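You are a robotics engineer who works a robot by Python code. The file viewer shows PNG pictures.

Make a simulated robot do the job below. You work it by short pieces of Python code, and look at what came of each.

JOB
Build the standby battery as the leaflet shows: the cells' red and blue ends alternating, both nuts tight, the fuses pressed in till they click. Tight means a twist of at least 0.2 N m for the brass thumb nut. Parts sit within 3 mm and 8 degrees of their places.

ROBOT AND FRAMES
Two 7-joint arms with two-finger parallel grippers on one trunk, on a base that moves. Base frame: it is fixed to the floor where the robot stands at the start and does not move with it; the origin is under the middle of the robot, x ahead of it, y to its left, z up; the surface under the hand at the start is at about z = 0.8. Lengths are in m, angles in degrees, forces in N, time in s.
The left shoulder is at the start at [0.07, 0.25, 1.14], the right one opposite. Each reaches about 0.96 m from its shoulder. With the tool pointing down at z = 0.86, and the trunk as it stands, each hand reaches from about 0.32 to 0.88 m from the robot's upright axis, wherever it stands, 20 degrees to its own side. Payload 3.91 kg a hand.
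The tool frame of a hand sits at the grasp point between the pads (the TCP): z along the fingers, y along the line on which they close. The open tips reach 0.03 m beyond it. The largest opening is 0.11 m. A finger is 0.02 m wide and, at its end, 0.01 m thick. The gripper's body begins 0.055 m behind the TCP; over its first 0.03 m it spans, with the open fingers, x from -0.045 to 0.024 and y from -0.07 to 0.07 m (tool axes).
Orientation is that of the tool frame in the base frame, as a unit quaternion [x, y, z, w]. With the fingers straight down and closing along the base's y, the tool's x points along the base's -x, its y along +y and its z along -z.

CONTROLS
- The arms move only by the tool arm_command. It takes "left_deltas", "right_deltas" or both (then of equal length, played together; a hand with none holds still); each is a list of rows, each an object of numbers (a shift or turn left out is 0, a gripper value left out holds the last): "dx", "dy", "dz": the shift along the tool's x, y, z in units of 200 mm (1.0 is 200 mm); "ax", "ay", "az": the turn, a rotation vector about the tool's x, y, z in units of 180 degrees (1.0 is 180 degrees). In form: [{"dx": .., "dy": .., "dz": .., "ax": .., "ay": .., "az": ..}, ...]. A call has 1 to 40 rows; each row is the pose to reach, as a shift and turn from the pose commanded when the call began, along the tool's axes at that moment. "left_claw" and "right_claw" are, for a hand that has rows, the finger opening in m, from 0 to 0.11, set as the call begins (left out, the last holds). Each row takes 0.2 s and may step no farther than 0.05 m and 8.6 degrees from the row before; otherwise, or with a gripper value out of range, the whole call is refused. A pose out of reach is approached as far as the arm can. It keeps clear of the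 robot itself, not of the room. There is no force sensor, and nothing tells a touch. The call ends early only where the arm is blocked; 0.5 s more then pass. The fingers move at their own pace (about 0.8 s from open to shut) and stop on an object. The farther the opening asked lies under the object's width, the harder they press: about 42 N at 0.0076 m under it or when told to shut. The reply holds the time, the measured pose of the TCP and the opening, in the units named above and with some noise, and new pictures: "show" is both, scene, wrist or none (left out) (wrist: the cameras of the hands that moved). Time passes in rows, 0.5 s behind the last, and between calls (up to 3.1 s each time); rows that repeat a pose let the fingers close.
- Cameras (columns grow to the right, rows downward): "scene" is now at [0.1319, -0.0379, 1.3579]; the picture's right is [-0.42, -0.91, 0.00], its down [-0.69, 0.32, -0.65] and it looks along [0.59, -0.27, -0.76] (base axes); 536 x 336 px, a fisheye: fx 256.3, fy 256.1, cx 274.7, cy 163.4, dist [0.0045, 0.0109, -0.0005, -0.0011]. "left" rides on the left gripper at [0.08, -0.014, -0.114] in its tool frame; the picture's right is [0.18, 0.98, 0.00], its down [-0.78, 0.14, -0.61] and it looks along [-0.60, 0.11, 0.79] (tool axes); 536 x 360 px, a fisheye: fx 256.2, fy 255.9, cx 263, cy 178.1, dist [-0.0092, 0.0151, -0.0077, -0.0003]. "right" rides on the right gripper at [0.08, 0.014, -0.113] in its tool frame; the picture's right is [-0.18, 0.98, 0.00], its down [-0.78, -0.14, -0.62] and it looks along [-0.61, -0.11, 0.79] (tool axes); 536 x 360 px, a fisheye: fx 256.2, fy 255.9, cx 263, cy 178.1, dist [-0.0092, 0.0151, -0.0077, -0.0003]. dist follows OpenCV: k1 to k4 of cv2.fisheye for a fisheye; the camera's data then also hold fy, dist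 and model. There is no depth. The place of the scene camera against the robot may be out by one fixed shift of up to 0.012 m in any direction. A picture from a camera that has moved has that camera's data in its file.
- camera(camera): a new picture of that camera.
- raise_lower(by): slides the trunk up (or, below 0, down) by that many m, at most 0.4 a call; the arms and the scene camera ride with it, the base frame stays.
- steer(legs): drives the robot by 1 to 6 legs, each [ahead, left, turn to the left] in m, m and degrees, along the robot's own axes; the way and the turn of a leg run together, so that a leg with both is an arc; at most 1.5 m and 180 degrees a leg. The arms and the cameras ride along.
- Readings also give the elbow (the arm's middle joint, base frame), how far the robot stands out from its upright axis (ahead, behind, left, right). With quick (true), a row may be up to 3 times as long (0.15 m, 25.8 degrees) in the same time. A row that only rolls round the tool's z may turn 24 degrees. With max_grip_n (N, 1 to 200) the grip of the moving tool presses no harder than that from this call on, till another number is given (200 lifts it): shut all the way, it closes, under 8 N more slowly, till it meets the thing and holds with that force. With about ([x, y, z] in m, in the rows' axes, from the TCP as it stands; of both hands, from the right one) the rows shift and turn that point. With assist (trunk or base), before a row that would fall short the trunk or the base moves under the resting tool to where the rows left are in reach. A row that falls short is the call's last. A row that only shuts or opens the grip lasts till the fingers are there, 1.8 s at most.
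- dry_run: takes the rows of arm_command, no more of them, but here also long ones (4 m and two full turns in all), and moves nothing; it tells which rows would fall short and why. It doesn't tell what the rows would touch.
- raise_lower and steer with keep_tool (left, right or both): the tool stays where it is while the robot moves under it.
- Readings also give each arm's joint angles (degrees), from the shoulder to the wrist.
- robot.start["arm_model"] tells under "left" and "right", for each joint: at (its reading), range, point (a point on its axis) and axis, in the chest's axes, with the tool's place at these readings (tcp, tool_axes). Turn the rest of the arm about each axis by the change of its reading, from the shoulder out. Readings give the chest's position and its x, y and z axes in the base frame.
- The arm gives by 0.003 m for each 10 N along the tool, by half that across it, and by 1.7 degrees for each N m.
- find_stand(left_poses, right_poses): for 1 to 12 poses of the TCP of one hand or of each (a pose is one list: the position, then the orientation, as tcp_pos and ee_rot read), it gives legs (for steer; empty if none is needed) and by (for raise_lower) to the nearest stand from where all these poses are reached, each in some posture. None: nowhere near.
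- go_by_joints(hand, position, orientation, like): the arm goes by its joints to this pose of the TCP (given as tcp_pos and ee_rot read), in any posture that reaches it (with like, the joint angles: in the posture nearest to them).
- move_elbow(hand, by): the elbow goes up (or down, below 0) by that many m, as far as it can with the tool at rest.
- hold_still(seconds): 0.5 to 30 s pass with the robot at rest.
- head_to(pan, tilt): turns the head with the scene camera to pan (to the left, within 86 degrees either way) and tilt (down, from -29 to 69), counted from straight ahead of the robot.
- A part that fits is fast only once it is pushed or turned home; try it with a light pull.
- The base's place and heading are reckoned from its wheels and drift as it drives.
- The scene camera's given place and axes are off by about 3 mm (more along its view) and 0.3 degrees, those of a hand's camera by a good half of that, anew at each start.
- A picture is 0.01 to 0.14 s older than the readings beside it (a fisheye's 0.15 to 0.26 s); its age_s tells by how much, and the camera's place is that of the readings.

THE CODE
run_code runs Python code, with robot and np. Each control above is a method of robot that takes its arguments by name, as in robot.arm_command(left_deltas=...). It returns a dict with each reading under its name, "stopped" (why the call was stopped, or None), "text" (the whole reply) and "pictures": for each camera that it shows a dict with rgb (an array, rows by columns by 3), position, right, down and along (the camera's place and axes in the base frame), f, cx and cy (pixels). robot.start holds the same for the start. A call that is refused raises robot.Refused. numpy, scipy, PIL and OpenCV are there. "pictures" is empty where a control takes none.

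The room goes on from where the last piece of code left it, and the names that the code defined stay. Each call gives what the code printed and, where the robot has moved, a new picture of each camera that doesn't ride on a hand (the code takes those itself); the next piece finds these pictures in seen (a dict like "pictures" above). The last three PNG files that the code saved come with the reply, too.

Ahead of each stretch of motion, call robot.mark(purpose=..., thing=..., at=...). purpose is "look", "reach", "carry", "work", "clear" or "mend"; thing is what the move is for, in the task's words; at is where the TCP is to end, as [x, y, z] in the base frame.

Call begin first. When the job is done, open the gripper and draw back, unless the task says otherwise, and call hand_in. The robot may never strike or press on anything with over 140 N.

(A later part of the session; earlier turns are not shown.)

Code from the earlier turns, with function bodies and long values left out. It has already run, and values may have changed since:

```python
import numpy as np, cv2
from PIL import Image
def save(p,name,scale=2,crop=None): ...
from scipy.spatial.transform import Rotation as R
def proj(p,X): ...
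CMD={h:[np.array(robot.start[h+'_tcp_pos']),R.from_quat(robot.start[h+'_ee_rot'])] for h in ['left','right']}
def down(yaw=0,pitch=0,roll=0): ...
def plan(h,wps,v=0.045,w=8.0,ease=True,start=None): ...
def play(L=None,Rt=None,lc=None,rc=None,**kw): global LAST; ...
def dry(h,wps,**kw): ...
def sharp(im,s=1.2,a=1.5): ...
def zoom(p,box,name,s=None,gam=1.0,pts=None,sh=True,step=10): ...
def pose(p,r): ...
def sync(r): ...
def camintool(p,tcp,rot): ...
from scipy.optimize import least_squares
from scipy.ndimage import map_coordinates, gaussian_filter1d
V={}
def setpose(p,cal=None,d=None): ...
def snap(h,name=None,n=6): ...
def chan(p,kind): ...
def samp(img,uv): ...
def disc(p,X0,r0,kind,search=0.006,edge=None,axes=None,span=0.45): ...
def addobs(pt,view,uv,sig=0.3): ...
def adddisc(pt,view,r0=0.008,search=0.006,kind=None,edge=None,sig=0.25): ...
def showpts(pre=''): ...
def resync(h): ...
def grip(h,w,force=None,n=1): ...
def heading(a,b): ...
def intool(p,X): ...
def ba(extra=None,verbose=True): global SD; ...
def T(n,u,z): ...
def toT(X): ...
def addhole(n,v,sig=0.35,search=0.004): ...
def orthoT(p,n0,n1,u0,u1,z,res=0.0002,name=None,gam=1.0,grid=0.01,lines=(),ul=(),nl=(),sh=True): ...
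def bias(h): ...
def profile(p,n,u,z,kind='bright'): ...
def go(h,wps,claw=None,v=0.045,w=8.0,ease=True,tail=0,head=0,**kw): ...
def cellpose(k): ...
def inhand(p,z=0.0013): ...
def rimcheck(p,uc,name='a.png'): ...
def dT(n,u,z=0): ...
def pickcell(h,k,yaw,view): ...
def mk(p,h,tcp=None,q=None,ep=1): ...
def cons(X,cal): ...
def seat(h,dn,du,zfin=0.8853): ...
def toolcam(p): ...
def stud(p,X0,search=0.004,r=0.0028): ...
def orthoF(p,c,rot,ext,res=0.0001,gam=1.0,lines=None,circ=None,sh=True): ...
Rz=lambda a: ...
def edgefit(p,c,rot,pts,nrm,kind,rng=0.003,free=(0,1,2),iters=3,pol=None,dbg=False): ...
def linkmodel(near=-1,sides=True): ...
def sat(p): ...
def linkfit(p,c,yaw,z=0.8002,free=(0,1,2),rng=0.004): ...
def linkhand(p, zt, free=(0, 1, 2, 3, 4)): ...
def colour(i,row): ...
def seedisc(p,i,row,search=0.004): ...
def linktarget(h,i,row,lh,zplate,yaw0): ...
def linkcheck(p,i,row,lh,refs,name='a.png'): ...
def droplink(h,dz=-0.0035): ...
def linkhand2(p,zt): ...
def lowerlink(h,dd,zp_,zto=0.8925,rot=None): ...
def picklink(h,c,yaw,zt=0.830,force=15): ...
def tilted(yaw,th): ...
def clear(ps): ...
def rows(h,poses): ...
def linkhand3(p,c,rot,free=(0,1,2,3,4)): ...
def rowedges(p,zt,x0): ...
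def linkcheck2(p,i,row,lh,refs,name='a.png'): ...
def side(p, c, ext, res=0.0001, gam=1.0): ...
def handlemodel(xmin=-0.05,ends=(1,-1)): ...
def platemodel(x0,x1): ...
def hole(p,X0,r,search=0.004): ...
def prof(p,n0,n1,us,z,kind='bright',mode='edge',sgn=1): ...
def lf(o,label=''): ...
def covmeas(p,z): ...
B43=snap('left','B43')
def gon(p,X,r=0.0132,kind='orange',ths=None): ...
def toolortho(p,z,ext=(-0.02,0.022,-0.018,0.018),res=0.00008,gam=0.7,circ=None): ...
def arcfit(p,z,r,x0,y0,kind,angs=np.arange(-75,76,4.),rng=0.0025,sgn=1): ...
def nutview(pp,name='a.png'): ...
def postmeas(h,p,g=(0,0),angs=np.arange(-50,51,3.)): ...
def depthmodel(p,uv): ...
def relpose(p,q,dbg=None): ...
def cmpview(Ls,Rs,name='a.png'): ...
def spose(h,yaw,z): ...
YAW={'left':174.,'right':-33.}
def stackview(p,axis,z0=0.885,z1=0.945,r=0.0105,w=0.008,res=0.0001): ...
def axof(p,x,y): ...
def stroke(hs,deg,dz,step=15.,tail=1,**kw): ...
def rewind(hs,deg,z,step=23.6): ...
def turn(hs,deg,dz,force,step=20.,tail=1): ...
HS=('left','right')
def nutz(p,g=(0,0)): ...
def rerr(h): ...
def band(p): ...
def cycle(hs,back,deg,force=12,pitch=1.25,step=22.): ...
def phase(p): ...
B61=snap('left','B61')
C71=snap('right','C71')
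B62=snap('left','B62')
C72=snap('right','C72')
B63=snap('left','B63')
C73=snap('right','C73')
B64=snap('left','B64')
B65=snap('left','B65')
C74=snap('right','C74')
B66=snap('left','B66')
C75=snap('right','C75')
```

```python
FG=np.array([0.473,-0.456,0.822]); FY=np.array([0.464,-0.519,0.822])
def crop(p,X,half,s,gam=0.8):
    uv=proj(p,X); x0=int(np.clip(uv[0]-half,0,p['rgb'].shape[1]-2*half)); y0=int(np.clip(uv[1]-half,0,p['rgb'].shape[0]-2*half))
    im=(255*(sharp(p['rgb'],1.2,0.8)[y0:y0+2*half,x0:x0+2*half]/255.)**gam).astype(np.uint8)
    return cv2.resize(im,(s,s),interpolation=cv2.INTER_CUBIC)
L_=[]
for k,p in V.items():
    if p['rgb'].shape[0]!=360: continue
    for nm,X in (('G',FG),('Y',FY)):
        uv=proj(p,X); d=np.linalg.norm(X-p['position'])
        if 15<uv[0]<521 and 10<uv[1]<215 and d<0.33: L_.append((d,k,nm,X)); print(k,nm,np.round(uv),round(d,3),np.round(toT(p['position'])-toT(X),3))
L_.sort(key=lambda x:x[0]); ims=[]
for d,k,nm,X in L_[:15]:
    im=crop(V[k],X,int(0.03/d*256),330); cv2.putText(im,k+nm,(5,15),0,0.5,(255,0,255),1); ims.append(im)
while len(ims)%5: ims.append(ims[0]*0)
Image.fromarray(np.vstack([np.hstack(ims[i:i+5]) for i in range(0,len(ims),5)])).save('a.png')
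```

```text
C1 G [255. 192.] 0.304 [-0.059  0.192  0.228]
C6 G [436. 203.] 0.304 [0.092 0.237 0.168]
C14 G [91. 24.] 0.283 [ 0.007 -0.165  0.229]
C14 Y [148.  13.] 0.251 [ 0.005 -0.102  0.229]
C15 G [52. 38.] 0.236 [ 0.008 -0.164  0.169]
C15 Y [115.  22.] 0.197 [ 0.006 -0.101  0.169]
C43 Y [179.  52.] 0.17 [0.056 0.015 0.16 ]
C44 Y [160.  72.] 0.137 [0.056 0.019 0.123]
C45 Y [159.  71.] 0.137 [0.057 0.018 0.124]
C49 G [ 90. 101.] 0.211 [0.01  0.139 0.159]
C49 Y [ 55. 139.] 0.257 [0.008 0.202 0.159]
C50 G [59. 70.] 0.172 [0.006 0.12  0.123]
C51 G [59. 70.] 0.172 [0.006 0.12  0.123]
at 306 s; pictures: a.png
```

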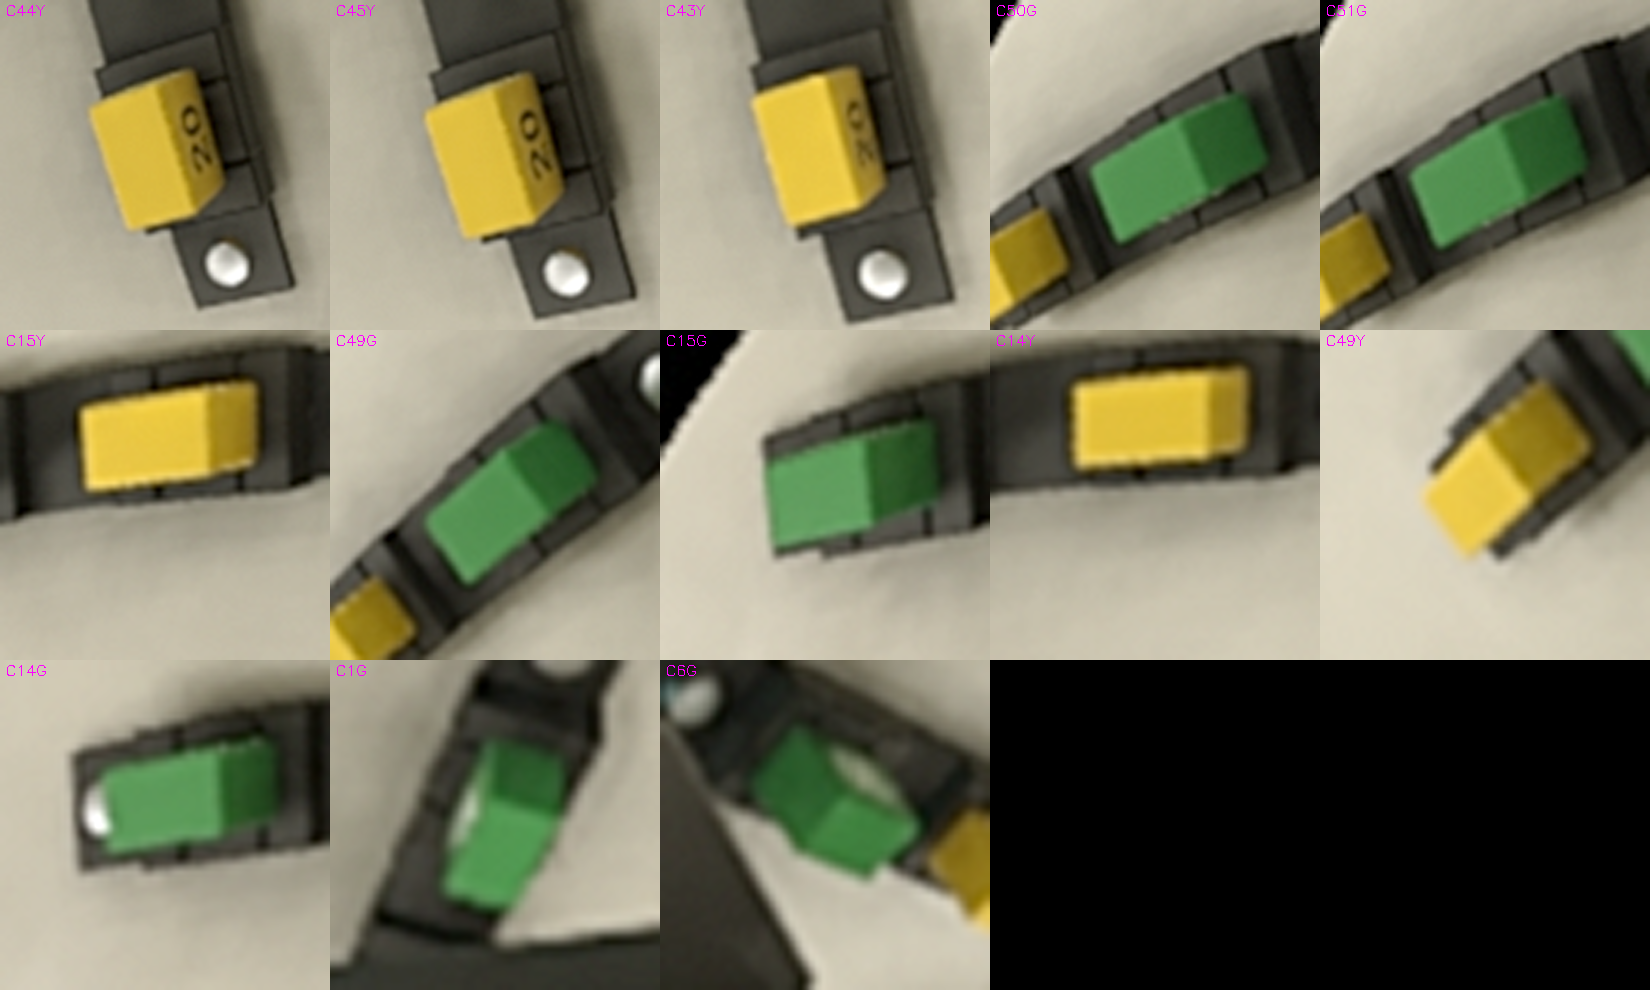

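```python
from scipy.spatial import ConvexHull
def contour(p,X,kind,half):
    uv=proj(p,X); f=p['rgb'].astype(np.float32); r,g,b=f[...,0],f[...,1],f[...,2]
    val={'Y':np.minimum(r,g)-b,'G':g-np.maximum(r,b)}[kind]
    x0,y0=int(max(uv[0]-half,0)),int(max(uv[1]-half,0)); sub=val[y0:y0+2*half,x0:x0+2*half]; s=6
    up=cv2.resize(sub,None,fx=s,fy=s,interpolation=cv2.INTER_CUBIC)
    thr={'Y':55,'G':22}[kind]
    cs,_=cv2.findContours((up>thr).astype(np.uint8),cv2.RETR_EXTERNAL,cv2.CHAIN_APPROX_NONE)
    c=max(cs,key=cv2.contourArea)[::4,0].astype(float); return (c+0.5)/s-0.5+[x0,y0]
def boxpts(c,yaw,L,W,z0,z1):
    e=np.array([np.cos(np.radians(yaw)),np.sin(np.radians(yaw)),0]); f=np.array([-e[1],e[0],0])
    return np.array([np.array([c[0],c[1],z])+a*L/2*e+b*W/2*f for z in (z1,z0) for a,b in ((1,1),(1,-1),(-1,-1),(-1,1))])
def hulld(uv,c):
    h=ConvexHull(uv); return (c@h.equations[:,:2].T+h.equations[:,2]).max(1)
FUSE={}
for kind,X,ks in (('Y',FY,['C43','C44','C45','C15','C14','C49','R2']),('G',FG,['C50','C49','C15','C14','C1','C6','R2'])):
    cs=[contour(V[k],X,kind,int(0.028/np.linalg.norm(X-V[k]['position'])*256)) for k in ks]
    def res(x):
        out=[]
        for i,(k,c) in enumerate(zip(ks,cs)):
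            d=x[8+3*i:11+3*i]; B=boxpts(x[:2],x[2],x[3],x[4],x[5],x[6])
            out.append((hulld(proj(V[k],B+d),c)-x[7])/0.3/np.sqrt(len(c)/20)); out.append(d/0.001)
        return np.concatenate(out)
    x0=np.r_[X[:2],80,0.022,0.012,0.815,0.83,0,np.zeros(3*len(ks))]
    s=least_squares(res,x0,loss='soft_l1',x_scale=np.r_[.001,.001,1,.001,.001,.001,.001,.3,np.full(3*len(ks),.001)])
    x=s.x; print(kind,np.round(x[:8],4),np.round(x[8:].reshape(-1,3)*1e3,1).tolist(),s.cost); FUSE[kind]=x[:7]
ims=[]
for k,u in (('B43',-0.1),('B39',0.1),('B41',0.1),('C46',-0.1),('C48',-0.1)):
    ims.append(orthoT(V[k],-0.08,-0.04,u-0.022,u+0.022,0.821,0.00012,gam=0.7))
Image.fromarray(np.hstack(ims)).save('a.png')
Image.fromarray(np.hstack([crop(B43,T(-0.06,-0.1,0.818),32,640),crop(V['C3'],T(-0.06,-0.1,0.818),32,640)])).save('b.png')
```

```text
Y [ 4.62300e-01 -5.16500e-01  7.86161e+01  2.30000e-02  1.21000e-02
  8.12400e-01  8.25400e-01  1.28680e+00] [[0.2, 2.2, 0.3], [-2.1, 1.0, -2.7], [-0.3, -0.3, -0.2], [0.7, -1.9, 3.9], [0.4, -0.2, 0.4], [-0.3, 0.5, 0.0], [0.4, -1.1, -0.5]] 311.87505515732823
G [ 4.7410e-01 -4.5750e-01  7.8577e+01  2.3900e-02  1.3000e-02  8.1240e-01
  8.2690e-01  5.2180e-01] [[0.3, 4.0, 1.4], [0.0, 2.9, 2.1], [0.5, 0.1, -0.8], [0.2, -0.2, -0.6], [-0.4, -0.5, -0.1], [-0.2, -1.4, -2.5], [-0.4, -0.6, 0.5]] 215.15608454569104
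at 306 s; pictures: a.png, b.png
```

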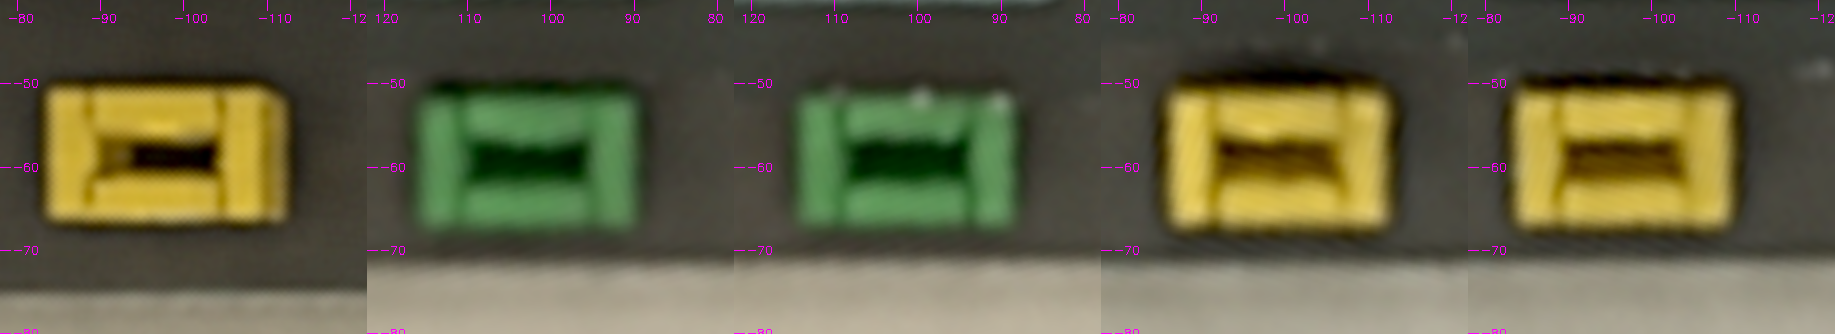

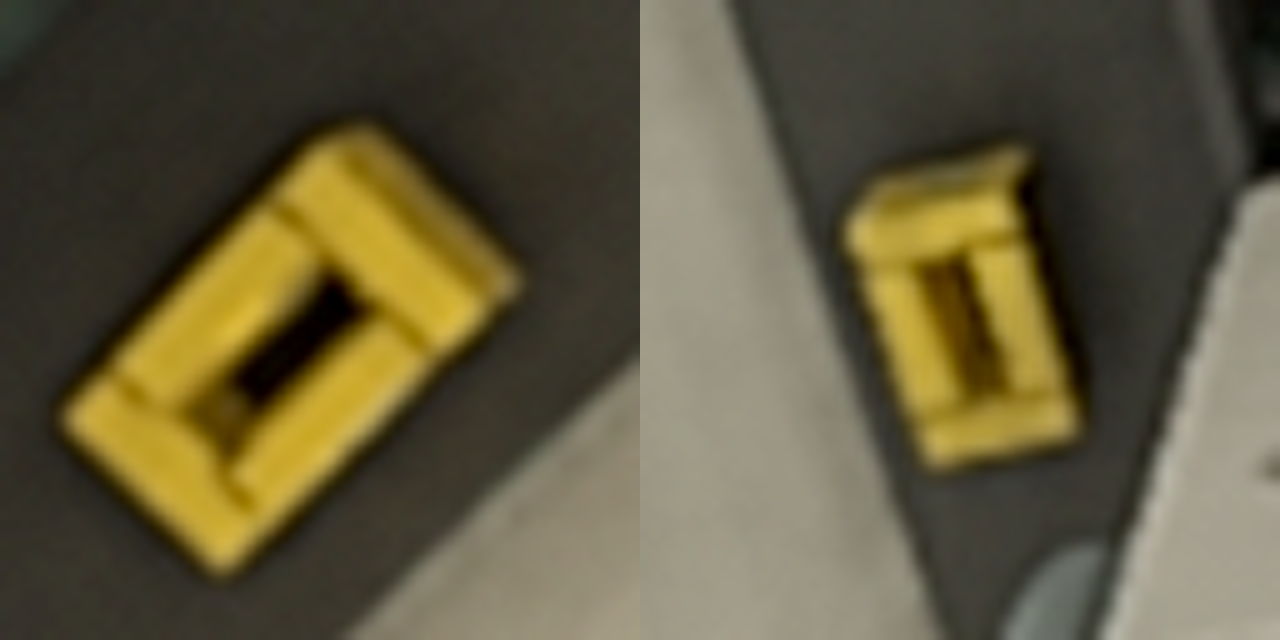

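```python
rowsim=[]
for kind,ks in (('Y',['C43','C44','C15','C14','C49']),('G',['C50','C49','C15','C14','C1'])):
    f=FUSE[kind]; rect=[(0.006,0.0115),(0.006,-0.0115),(-0.006,-0.0115),(-0.006,0.0115),(0.006,0.0115)]
    rowsim.append(np.hstack([orthoF(V[k],[f[0],f[1],0.827],Rz(78.6-90),(-0.016,0.016,-0.022,0.022),0.00012,gam=0.8,lines=[rect]) for k in ks]))
Image.fromarray(np.vstack(rowsim)).save('a.png')
rowsim=[]
for u,ks in ((-0.1,['B43','C46','C3','C52','C56']),(0.1,['B39','B46','B43','B66','C39'])):
    rect=[(0.0078,0.0125),(0.0078,-0.0125),(-0.0078,-0.0125),(-0.0078,0.0125),(0.0078,0.0125)]
    rowsim.append(np.hstack([orthoF(V[k],T(-0.0585,u+0.0015,0.819),Rz(-10),(-0.016,0.016,-0.022,0.022),0.00012,gam=0.8,lines=[rect]) for k in ks]))
    for k in ks: print(k,np.round(toT(V[k]['position'])-[-0.0585,u,0.819],3))
Image.fromarray(np.vstack(rowsim)).save('b.png')
```

```text
B43 [-0.012 -0.055  0.162]
C46 [0.073 0.014 0.26 ]
C3 [0.07  0.083 0.215]
C52 [ 0.015 -0.139  0.263]
C56 [-0.011 -0.022  0.248]
B39 [ 0.073 -0.014  0.255]
B46 [0.036 0.147 0.26 ]
B43 [-0.012 -0.255  0.162]
B66 [-0.014  0.032  0.239]
C39 [ 0.072 -0.017  0.265]
at 306 s; pictures: a.png, b.png
```

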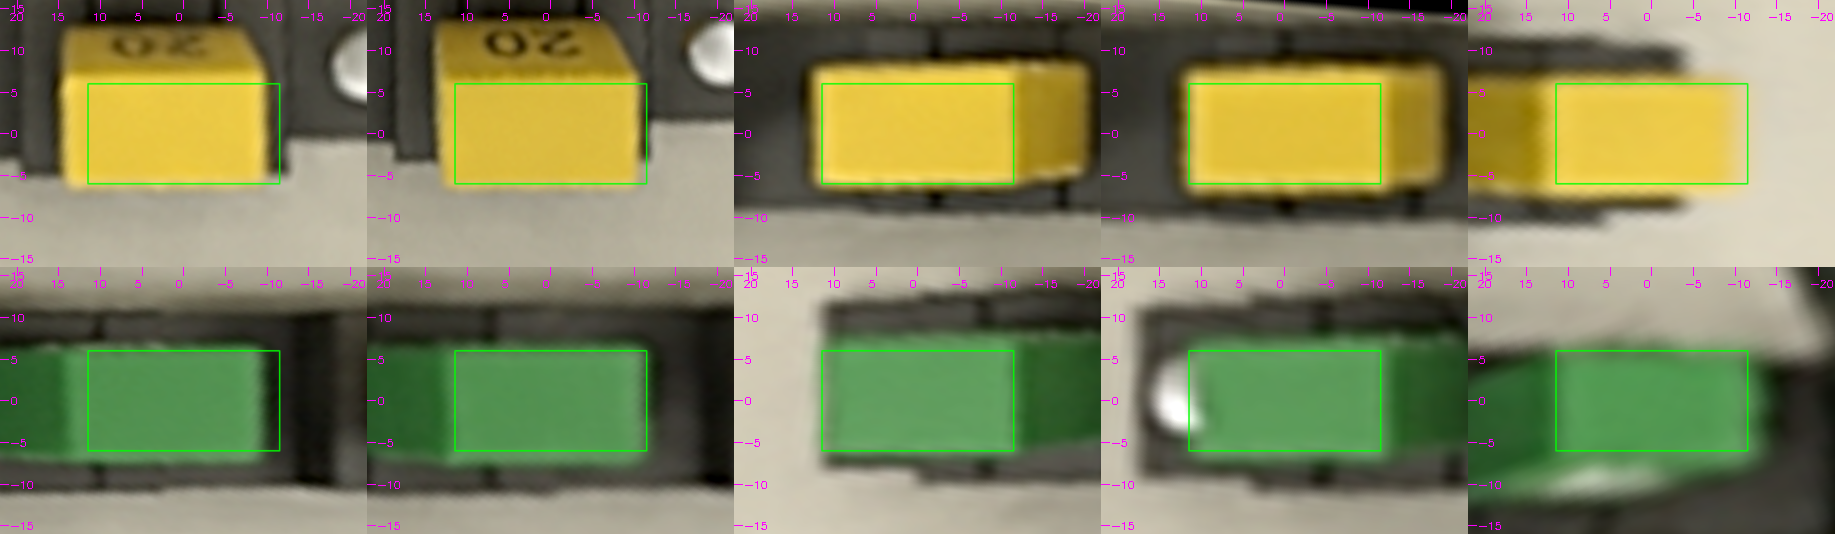

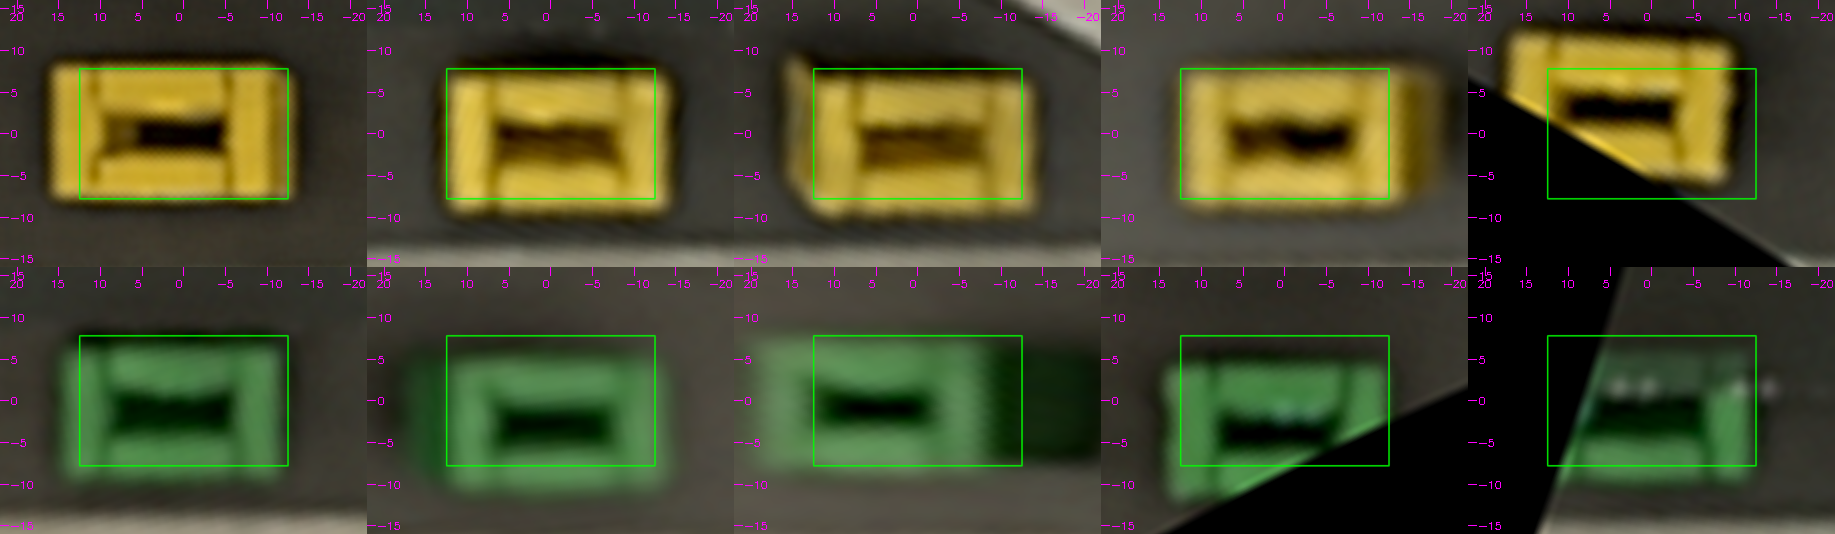

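```python
PIT=20
FGc=np.array([0.4743,-0.4568,0.8268]); FYc=np.array([0.4630,-0.5155,0.8268])
rF=down(-11.4,PIT); rS=down(-10.1,PIT)
def gpose(top,r,dz=0): return top+[0,0,-0.0108+dz]-r.apply([0,0,0.030])
SG=T(-0.0595,0.1005,0.821); SY=T(-0.0590,-0.0985,0.821)
pr=CMD['right'][0]
hov=gpose(FGc,rF,0.035)
wR=[(pr+[0,0,0.03],down(-165),0.015),(pr+[-0.02,-0.08,0.04],down(-120,3)),((pr+hov)/2+[0,-0.05,0.05],down(-70,10)),(hov+[0,0.0,0.03],down(-25,18)),(hov,rF,0.02)]
print(dry('right',wR)['text'])
ps=[(pr+[0,0,0.04],down(-100)),(hov,rF),(gpose(FGc,rF),rF),(gpose(SG+[0,0,0.0168],rS,0.05),rS),(gpose(SG+[0,0,0.0168],rS),rS),(gpose(SY+[0,0,0.0168],rS),rS),(gpose(FYc,rF),rF)]
print(robot.dry_run(right_deltas=rows('right',ps))['text'])
pl=CMD['left'][0]
wL=[(pl+[0,0,0.035],down(9),0.015),(T(-0.04,0.25,0.985),down(9),0.03),(T(-0.10,0.33,0.965),down(9),0.03)]
print(dry('left',wL)['text'])
```

```text
23 every row is in reach
every row is in reach
every row is in reach
11 every row is in reach
every row is in reach
at 306 s; pictures: scene
```

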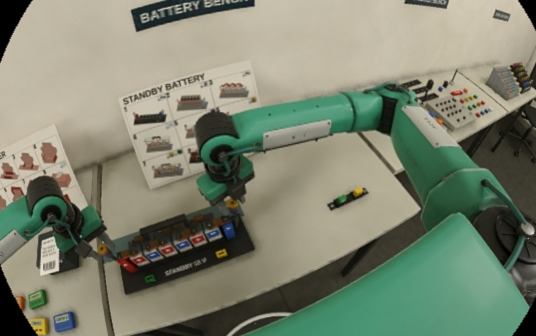

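```python
robot.mark(purpose='reach',thing='green fuse',at=[float(x) for x in gpose(FGc,rF)])
wR[0]=(pr+[0,0,0.036],down(-163),0.017)
PR=plan('right',wR); PR+=[PR[-1]]*2
PL=plan('left',wL)
play(L=PL,Rt=PR)
C76=snap('right','C76'); save(C76,'a.png',2)
rect=[(0.007,0.012),(0.007,-0.012),(-0.007,-0.012),(-0.007,0.012),(0.007,0.012)]
Image.fromarray(orthoF(C76,FGc,Rz(-11.4),(-0.04,0.025,-0.035,0.035),0.00008,gam=0.8,lines=[rect])).save('b.png')
```

```text
left t 310.9 pos [0.5619 0.3298 0.965 ] err mm [-0.7 -1.1  0. ] rot err [-0.36  0.2   0.06] w 0.0399 J [72.8, 93.3, -85.6, 134.6, -98.0, 80.0, -118.8] 
right t 310.9 pos [ 0.4629 -0.4567  0.8798] err mm [-1.3 -1.9  0.6] rot err [-0.19  0.22  0.05] w 0.0395 J [69.1, 84.2, -101.0, 135.8, -134.7, 60.7, -114.3]
at 311 s; pictures: scene, a.png, b.png
```

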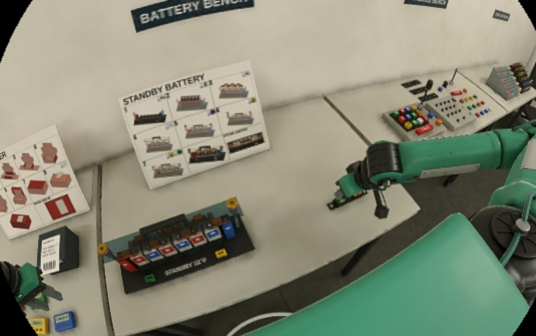

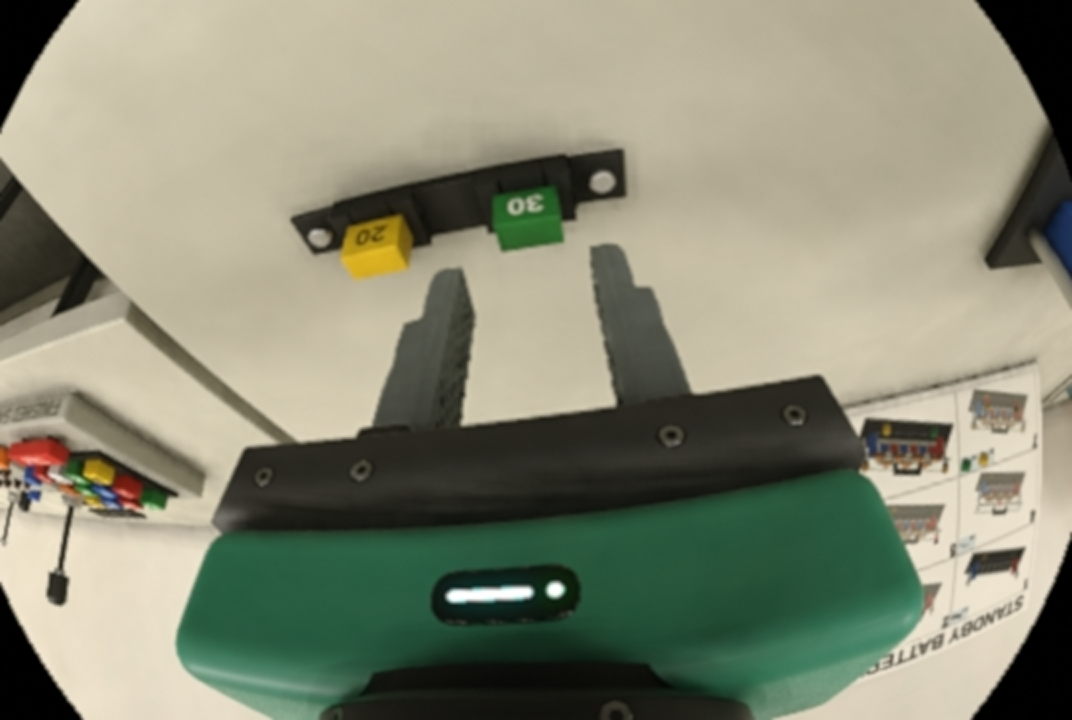

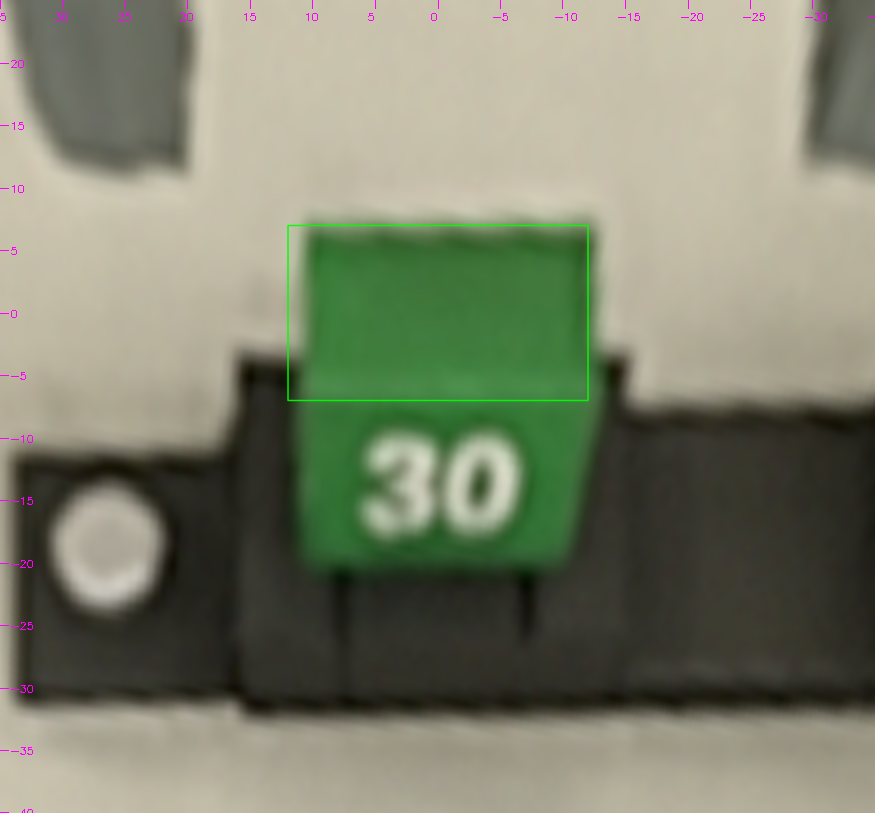

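```python
g=gpose(FGc,rF)+Rz(-11.4).apply([0.0006,0.0004,-0.0005])
go('right',[(g+[0,0,0.015],rF,0.015),(g,rF,0.008)],tail=2)
C77=snap('right','C77')
Image.fromarray(orthoF(C77,FGc,Rz(-11.4),(-0.04,0.025,-0.035,0.035),0.00008,gam=0.8,lines=[rect])).save('b.png')
print(Rz(11.4).apply(C77['tcp']+C77['rot'].apply([0,0,0.03])-FGc))
```

```text
right t 312.3 pos [ 0.4644 -0.4557  0.8445] err mm [-0.5 -1.2  0.8] rot err [-0.17  0.22 -0.06] w 0.0395 J [65.2, 81.5, -102.7, 132.7, -140.1, 57.7, -111.2] 
[ 0.00024838 -0.00099403 -0.01052318]
at 312 s; pictures: scene, b.png
```

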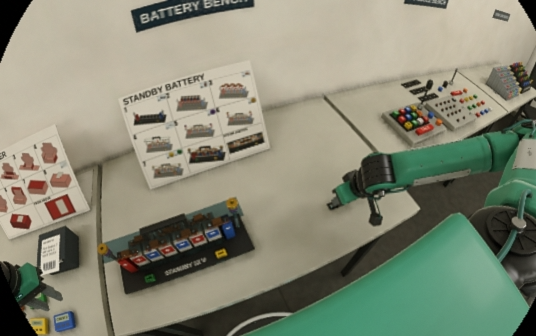

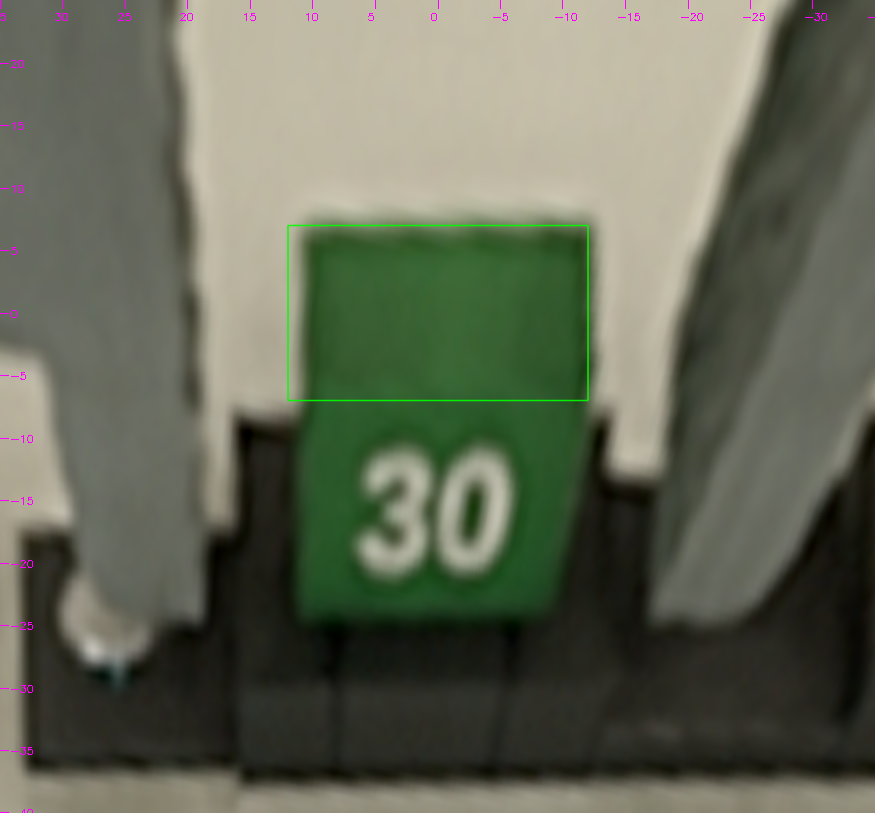

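```python
grip('right',0.0,force=200)
C78=snap('right','C78')
im0=orthoF(C78,FGc,Rz(-11.4),(-0.04,0.025,-0.03,0.03),0.0001,gam=0.8,lines=[rect])
FH=0.0178
hovS=gpose(SG+[0,0,FH],rS,0.019)+[0.0006,0.0004,-0.0005]
g=CMD['right'][0].copy()
robot.mark(purpose='carry',thing='green fuse',at=[float(x) for x in hovS-[0,0,0.019]])
wR=[(g+[0,0,0.025],rF,0.008),(g+dT(-0.005,0.04,0.055),rF,0.03),(hovS+dT(-0.02,-0.25,0.025),rS),(hovS+dT(-0.012,-0.04,0.018),rS),(hovS,rS,0.015)]
go('right',wR,tail=2)
C79=snap('right','C79'); B67=snap('left','B67')
save(C79,'a.png',2)
Image.fromarray(im0).save('b.png')
Image.fromarray(np.hstack([np.rot90(zoom(C79,(225,85,305,175),None,9,0.7),2),crop(B67,SG+[0,0,0.012],30,810)])).save('c.png')
```

```text
right t 312.9 pos [ 0.4643 -0.4552  0.8448] err mm [-0.6 -0.7  1.1] rot err [-0.16  0.33 -0.06] w 0.0227 J [65.2, 81.5, -102.7, 132.8, -140.0, 57.8, -111.1] 
right t 317.7 pos [0.5514 0.0998 0.8744] err mm [-1.8 -0.3 -0.3] rot err [ 0.05  0.11 -0.03] w 0.0227 J [68.5, -9.9, -99.0, 99.2, -130.5, 95.6, -69.7] 
None origin 225 85 scale 9
at 318 s; pictures: scene, a.png, b.png, c.png
```

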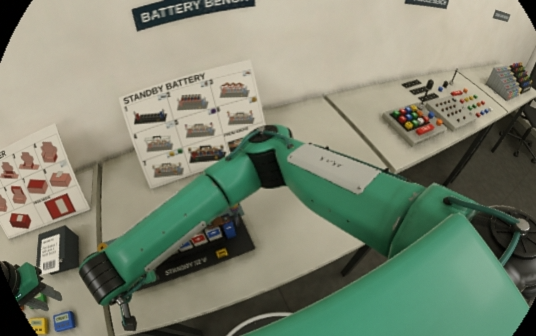

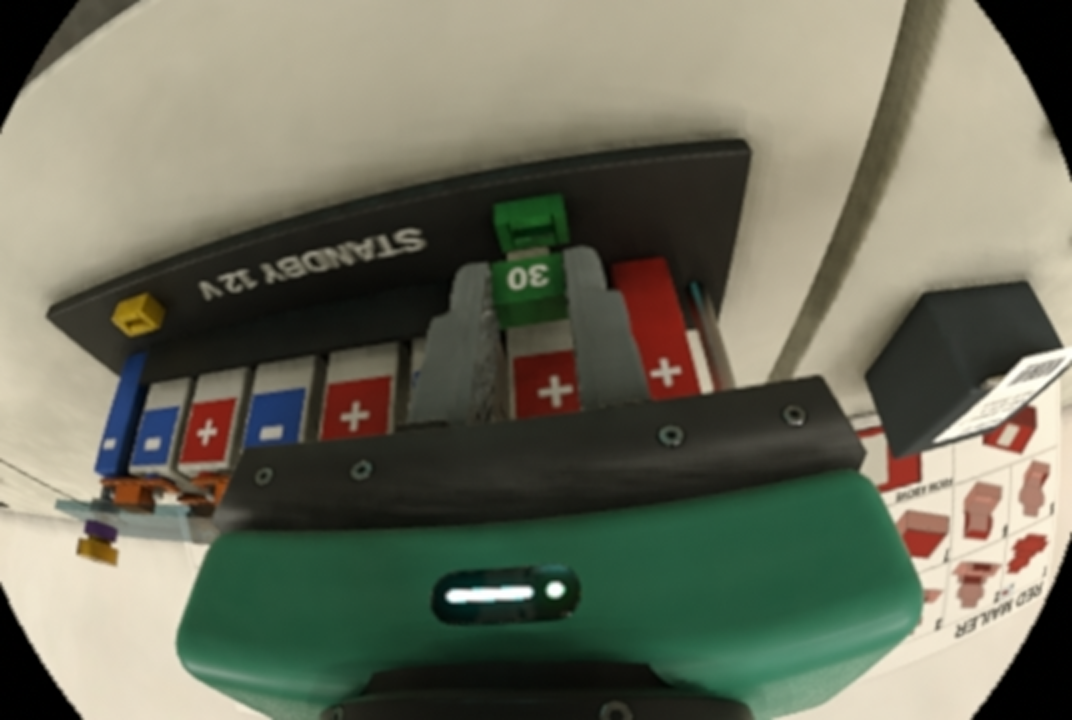

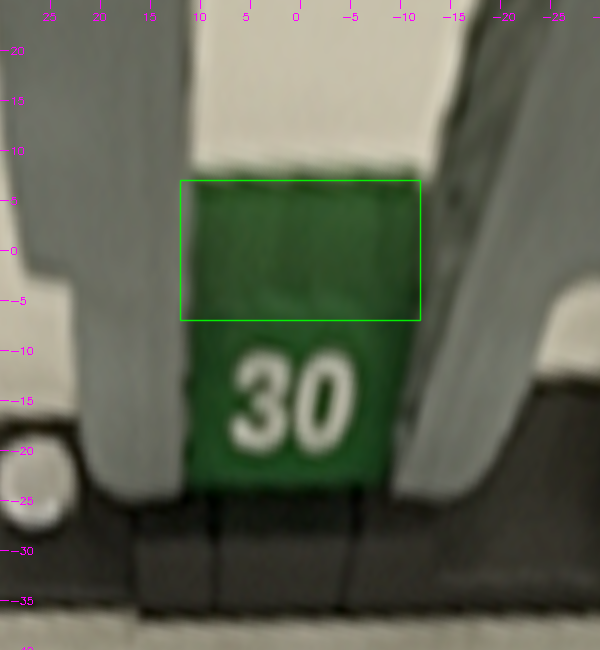

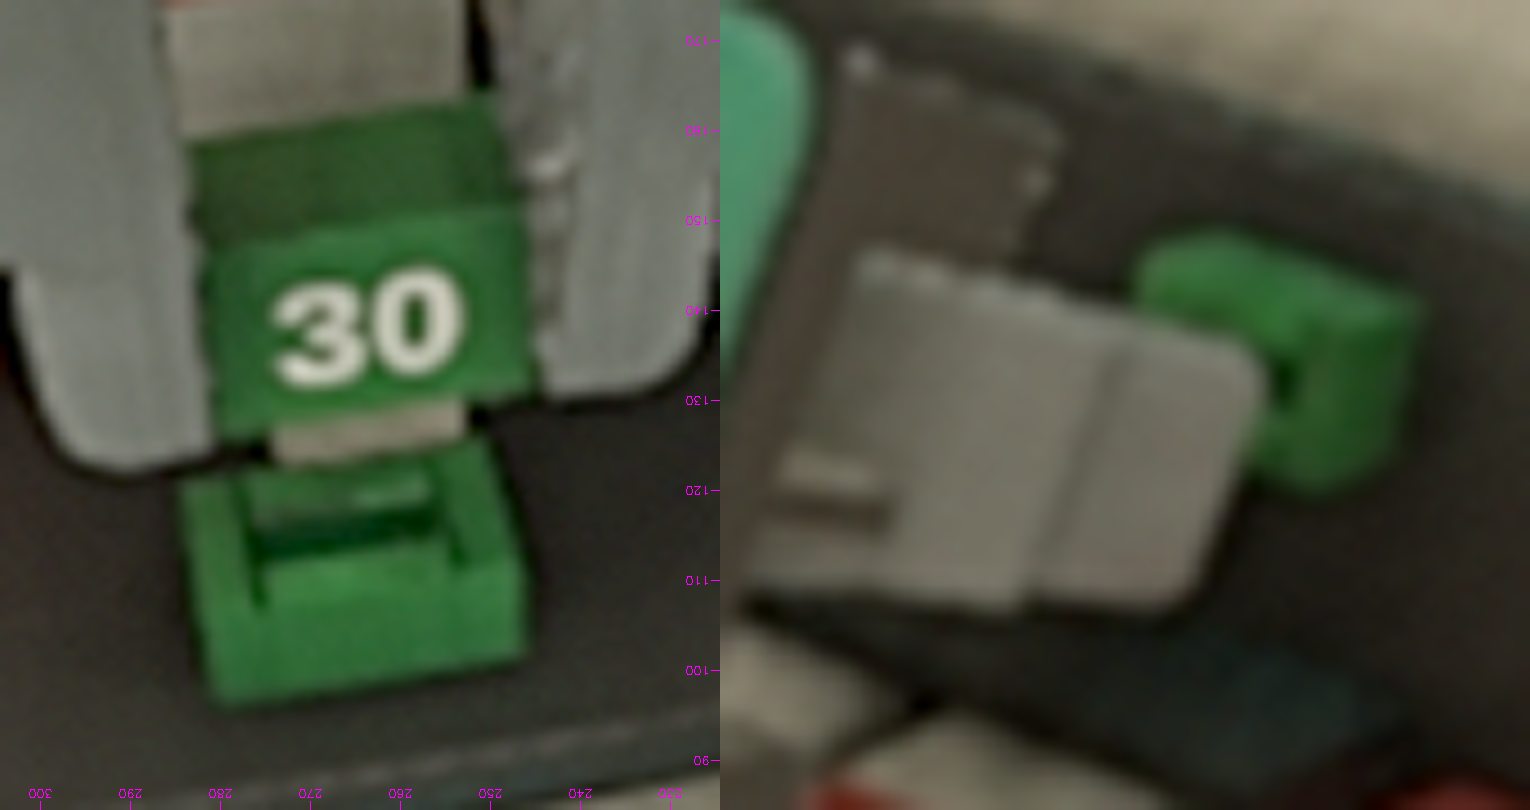

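```python
C79=snap('right','C79',n=14); p=C79
Image.fromarray(side(p,T(0.0005,-0.1665,0.91),(-0.025,0.035,-0.03,0.03),res=0.0001,gam=0.8)).save('a.png')
# fuse top centre from the grasp
FT=C78['rot'].inv().apply(FGc+Rz(-11.4).apply([0.0008,-0.0008,0])-C78['tcp'])
top=p['tcp']+p['rot'].apply(FT); print('fuse top',toT(top),'cam',toT(p['position']))
tt=toT(top)
FR=R.from_matrix(np.stack([[0,0,1.],dT(0,1),np.cross([0,0,1.],dT(0,1))],1))
a=orthoF(p,T(tt[0]-0.0067,tt[1],tt[2]),FR,(-0.06,0.016,-0.02,0.02),0.0001,gam=0.7)
b=orthoF(p,T(tt[0]-0.002,tt[1],tt[2]),FR,(-0.06,0.016,-0.02,0.02),0.0001,gam=0.7)
c=orthoF(p,T(tt[0],tt[1],0.821),Rz(-10),(-0.028,0.048,-0.02,0.02),0.0001,gam=0.7)
Image.fromarray(np.hstack([a[:750],b[:750],c[:750]])).save('b.png')
```

```text
fuse top [-0.05994439  0.10010246  0.85643327] cam [-0.18748061  0.11413876  0.95441684]
at 318 s; pictures: a.png, b.png
```

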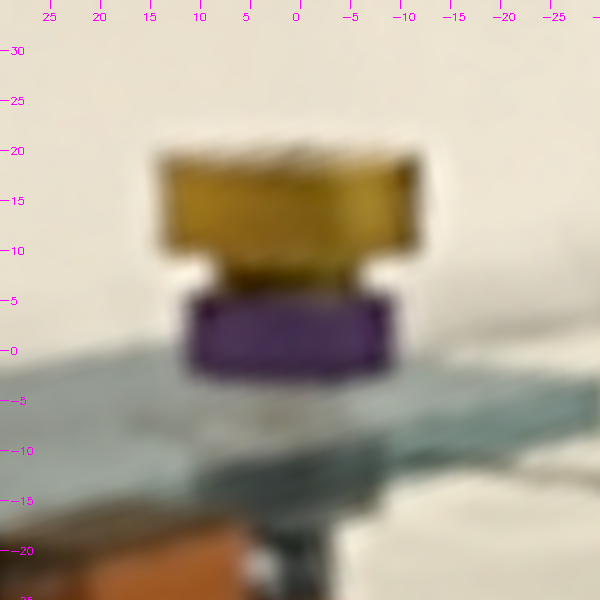

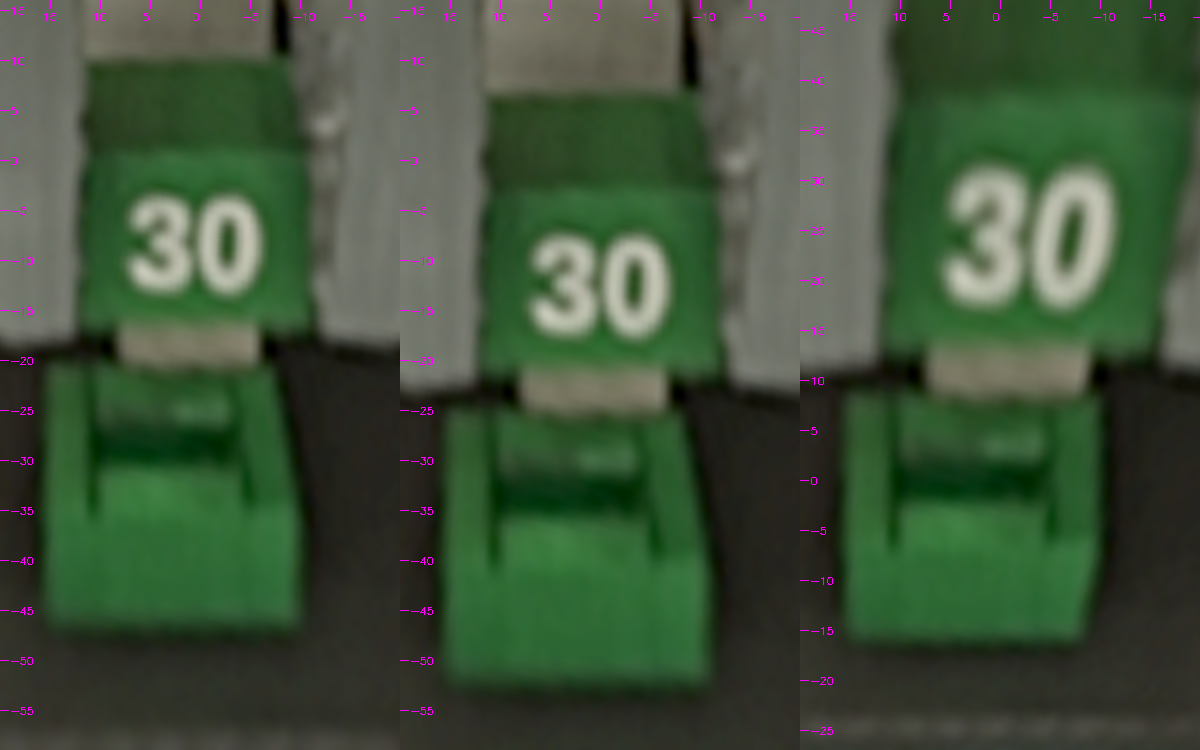

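```python
q=CMD['right'][0]+dT(0.0004,0.002)
go('right',[(q+[0,0,-0.006],rS,0.004),(q+[0,0,-0.0135],rS,0.003)],tail=2)
C80=snap('right','C80',n=10)
def fview(p,name='b.png'):
    top=p['tcp']+p['rot'].apply(FT); tt=toT(top); print('fuse top',np.round(tt*1e3,1))
    b=orthoF(p,T(tt[0]-0.002,tt[1],tt[2]),FR,(-0.045,0.016,-0.02,0.02),0.00008,gam=0.7)
    c=orthoF(p,T(tt[0],tt[1],0.821),Rz(-10),(-0.025,0.036,-0.02,0.02),0.00008,gam=0.7)
    n=min(len(b),len(c)); Image.fromarray(np.hstack([b[:n],c[:n]])).save(name)
fview(C80)
```

```text
right t 319.4 pos [0.552  0.1017 0.8631] err mm [-1.9 -0.3  1.9] rot err [-0.05  0.   -0.16] w 0.0227 J [67.8, -10.2, -100.1, 98.1, -131.3, 94.5, -69.7] 
fuse top [-59.6 102.  845.2]
at 319 s; pictures: scene, b.png
```

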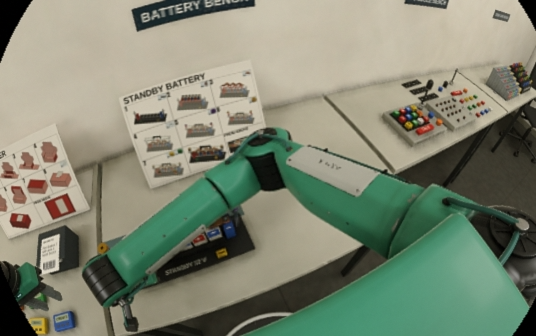

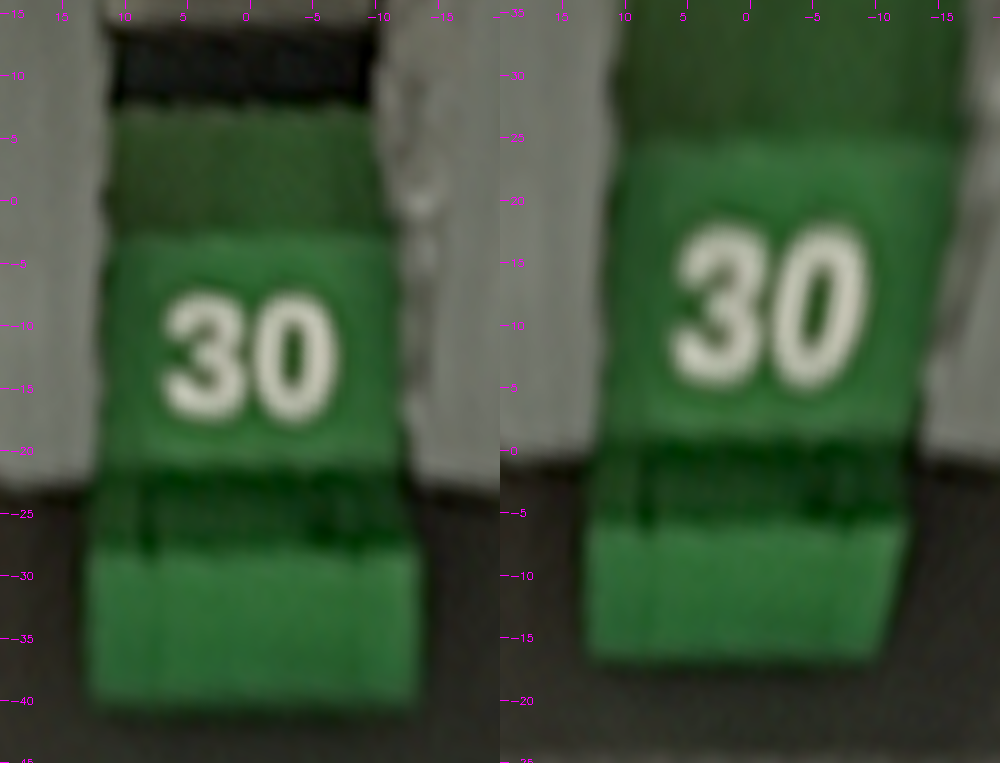

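```python
q=CMD['right'][0].copy()
robot.mark(purpose='work',thing='green fuse',at=[float(x) for x in q+[0,0,-0.005]])
go('right',[(q+[0,0,-0.008],rS,0.003)],tail=2,ease=False)
C81=snap('right','C81',n=10); fview(C81); relpose(C80,C81);
```

```text
right t 320.5 pos [0.5532 0.1036 0.8575] err mm [-0.7  1.6  4.3] rot err [-0.06 -0.11 -0.16] w 0.0227 J [67.5, -10.3, -100.7, 97.6, -131.8, 93.9, -69.6] 
fuse top [-58.8 104.1 839.6]
n 88 inl 51 tool shift mm [2.07 0.31 5.76] rot [-0.01  0.08  0.03]
at 321 s; pictures: scene, b.png
```

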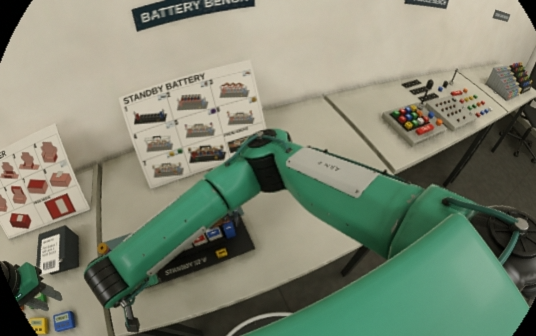

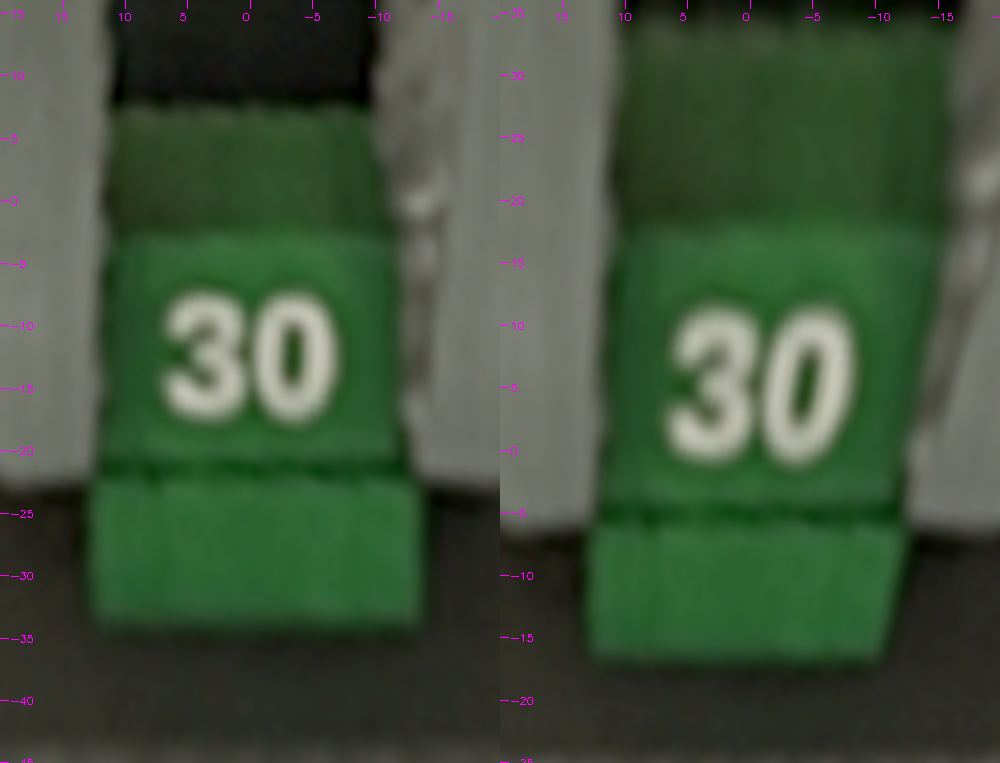

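```python
q=CMD['right'][0].copy()
go('right',[(q+[0,0,-0.005],rS,0.0025)],tail=2,ease=False)
C82=snap('right','C82',n=10); fview(C82); relpose(C81,C82);
def fprof(p):
    q=toolcam(p); r0=C81['rot'].inv(); c=FT+r0.apply(dT(-0.0067,0)); zs=np.arange(-0.036,0.014,0.0001)
    W=c+r0.apply([0,0,1.])*zs[:,None,None]+r0.apply(dT(0,1))*np.r_[np.linspace(0.008,0.0105,6),np.linspace(-0.0095,-0.0075,6)][None,:,None]
    v=samp(p['rgb'][...,1].astype(np.float32),proj(q,W)).mean(1); g=gaussian_filter1d(v,3,order=1)
    from scipy.signal import find_peaks
    pk,_=find_peaks(np.abs(g),height=0.25*np.abs(g).max()); return [(round(zs[i]*1e3,1),round(float(g[i]),1)) for i in pk]
for p in (C80,C81,C82): print(fprof(p))
```

```text
right t 321.6 pos [0.553  0.1037 0.8571] err mm [-0.9  1.7  8.9] rot err [-0.21 -0.46 -0.18] w 0.0227 J [67.5, -10.4, -100.9, 97.4, -132.0, 93.9, -69.5] 
fuse top [-58.9 104.1 839.3]
n 112 inl 66 tool shift mm [0.1  0.03 0.41] rot [ 0.02 -0.14  0.05]
[(np.float64(-34.8), 1.5), (np.float64(-23.6), -1.7), (np.float64(-16.6), 1.4), (np.float64(0.9), -1.1), (np.float64(10.7), -1.5)]
[(np.float64(-28.8), 1.6), (np.float64(-18.0), -1.3), (np.float64(-16.0), 1.0), (np.float64(0.9), -1.1), (np.float64(10.7), -1.6)]
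[(np.float64(-28.4), 1.6), (np.float64(-17.9), -0.9), (np.float64(-15.8), 0.6), (np.float64(0.8), -1.0), (np.float64(10.7), -1.6)]
at 322 s; pictures: scene, b.png
```

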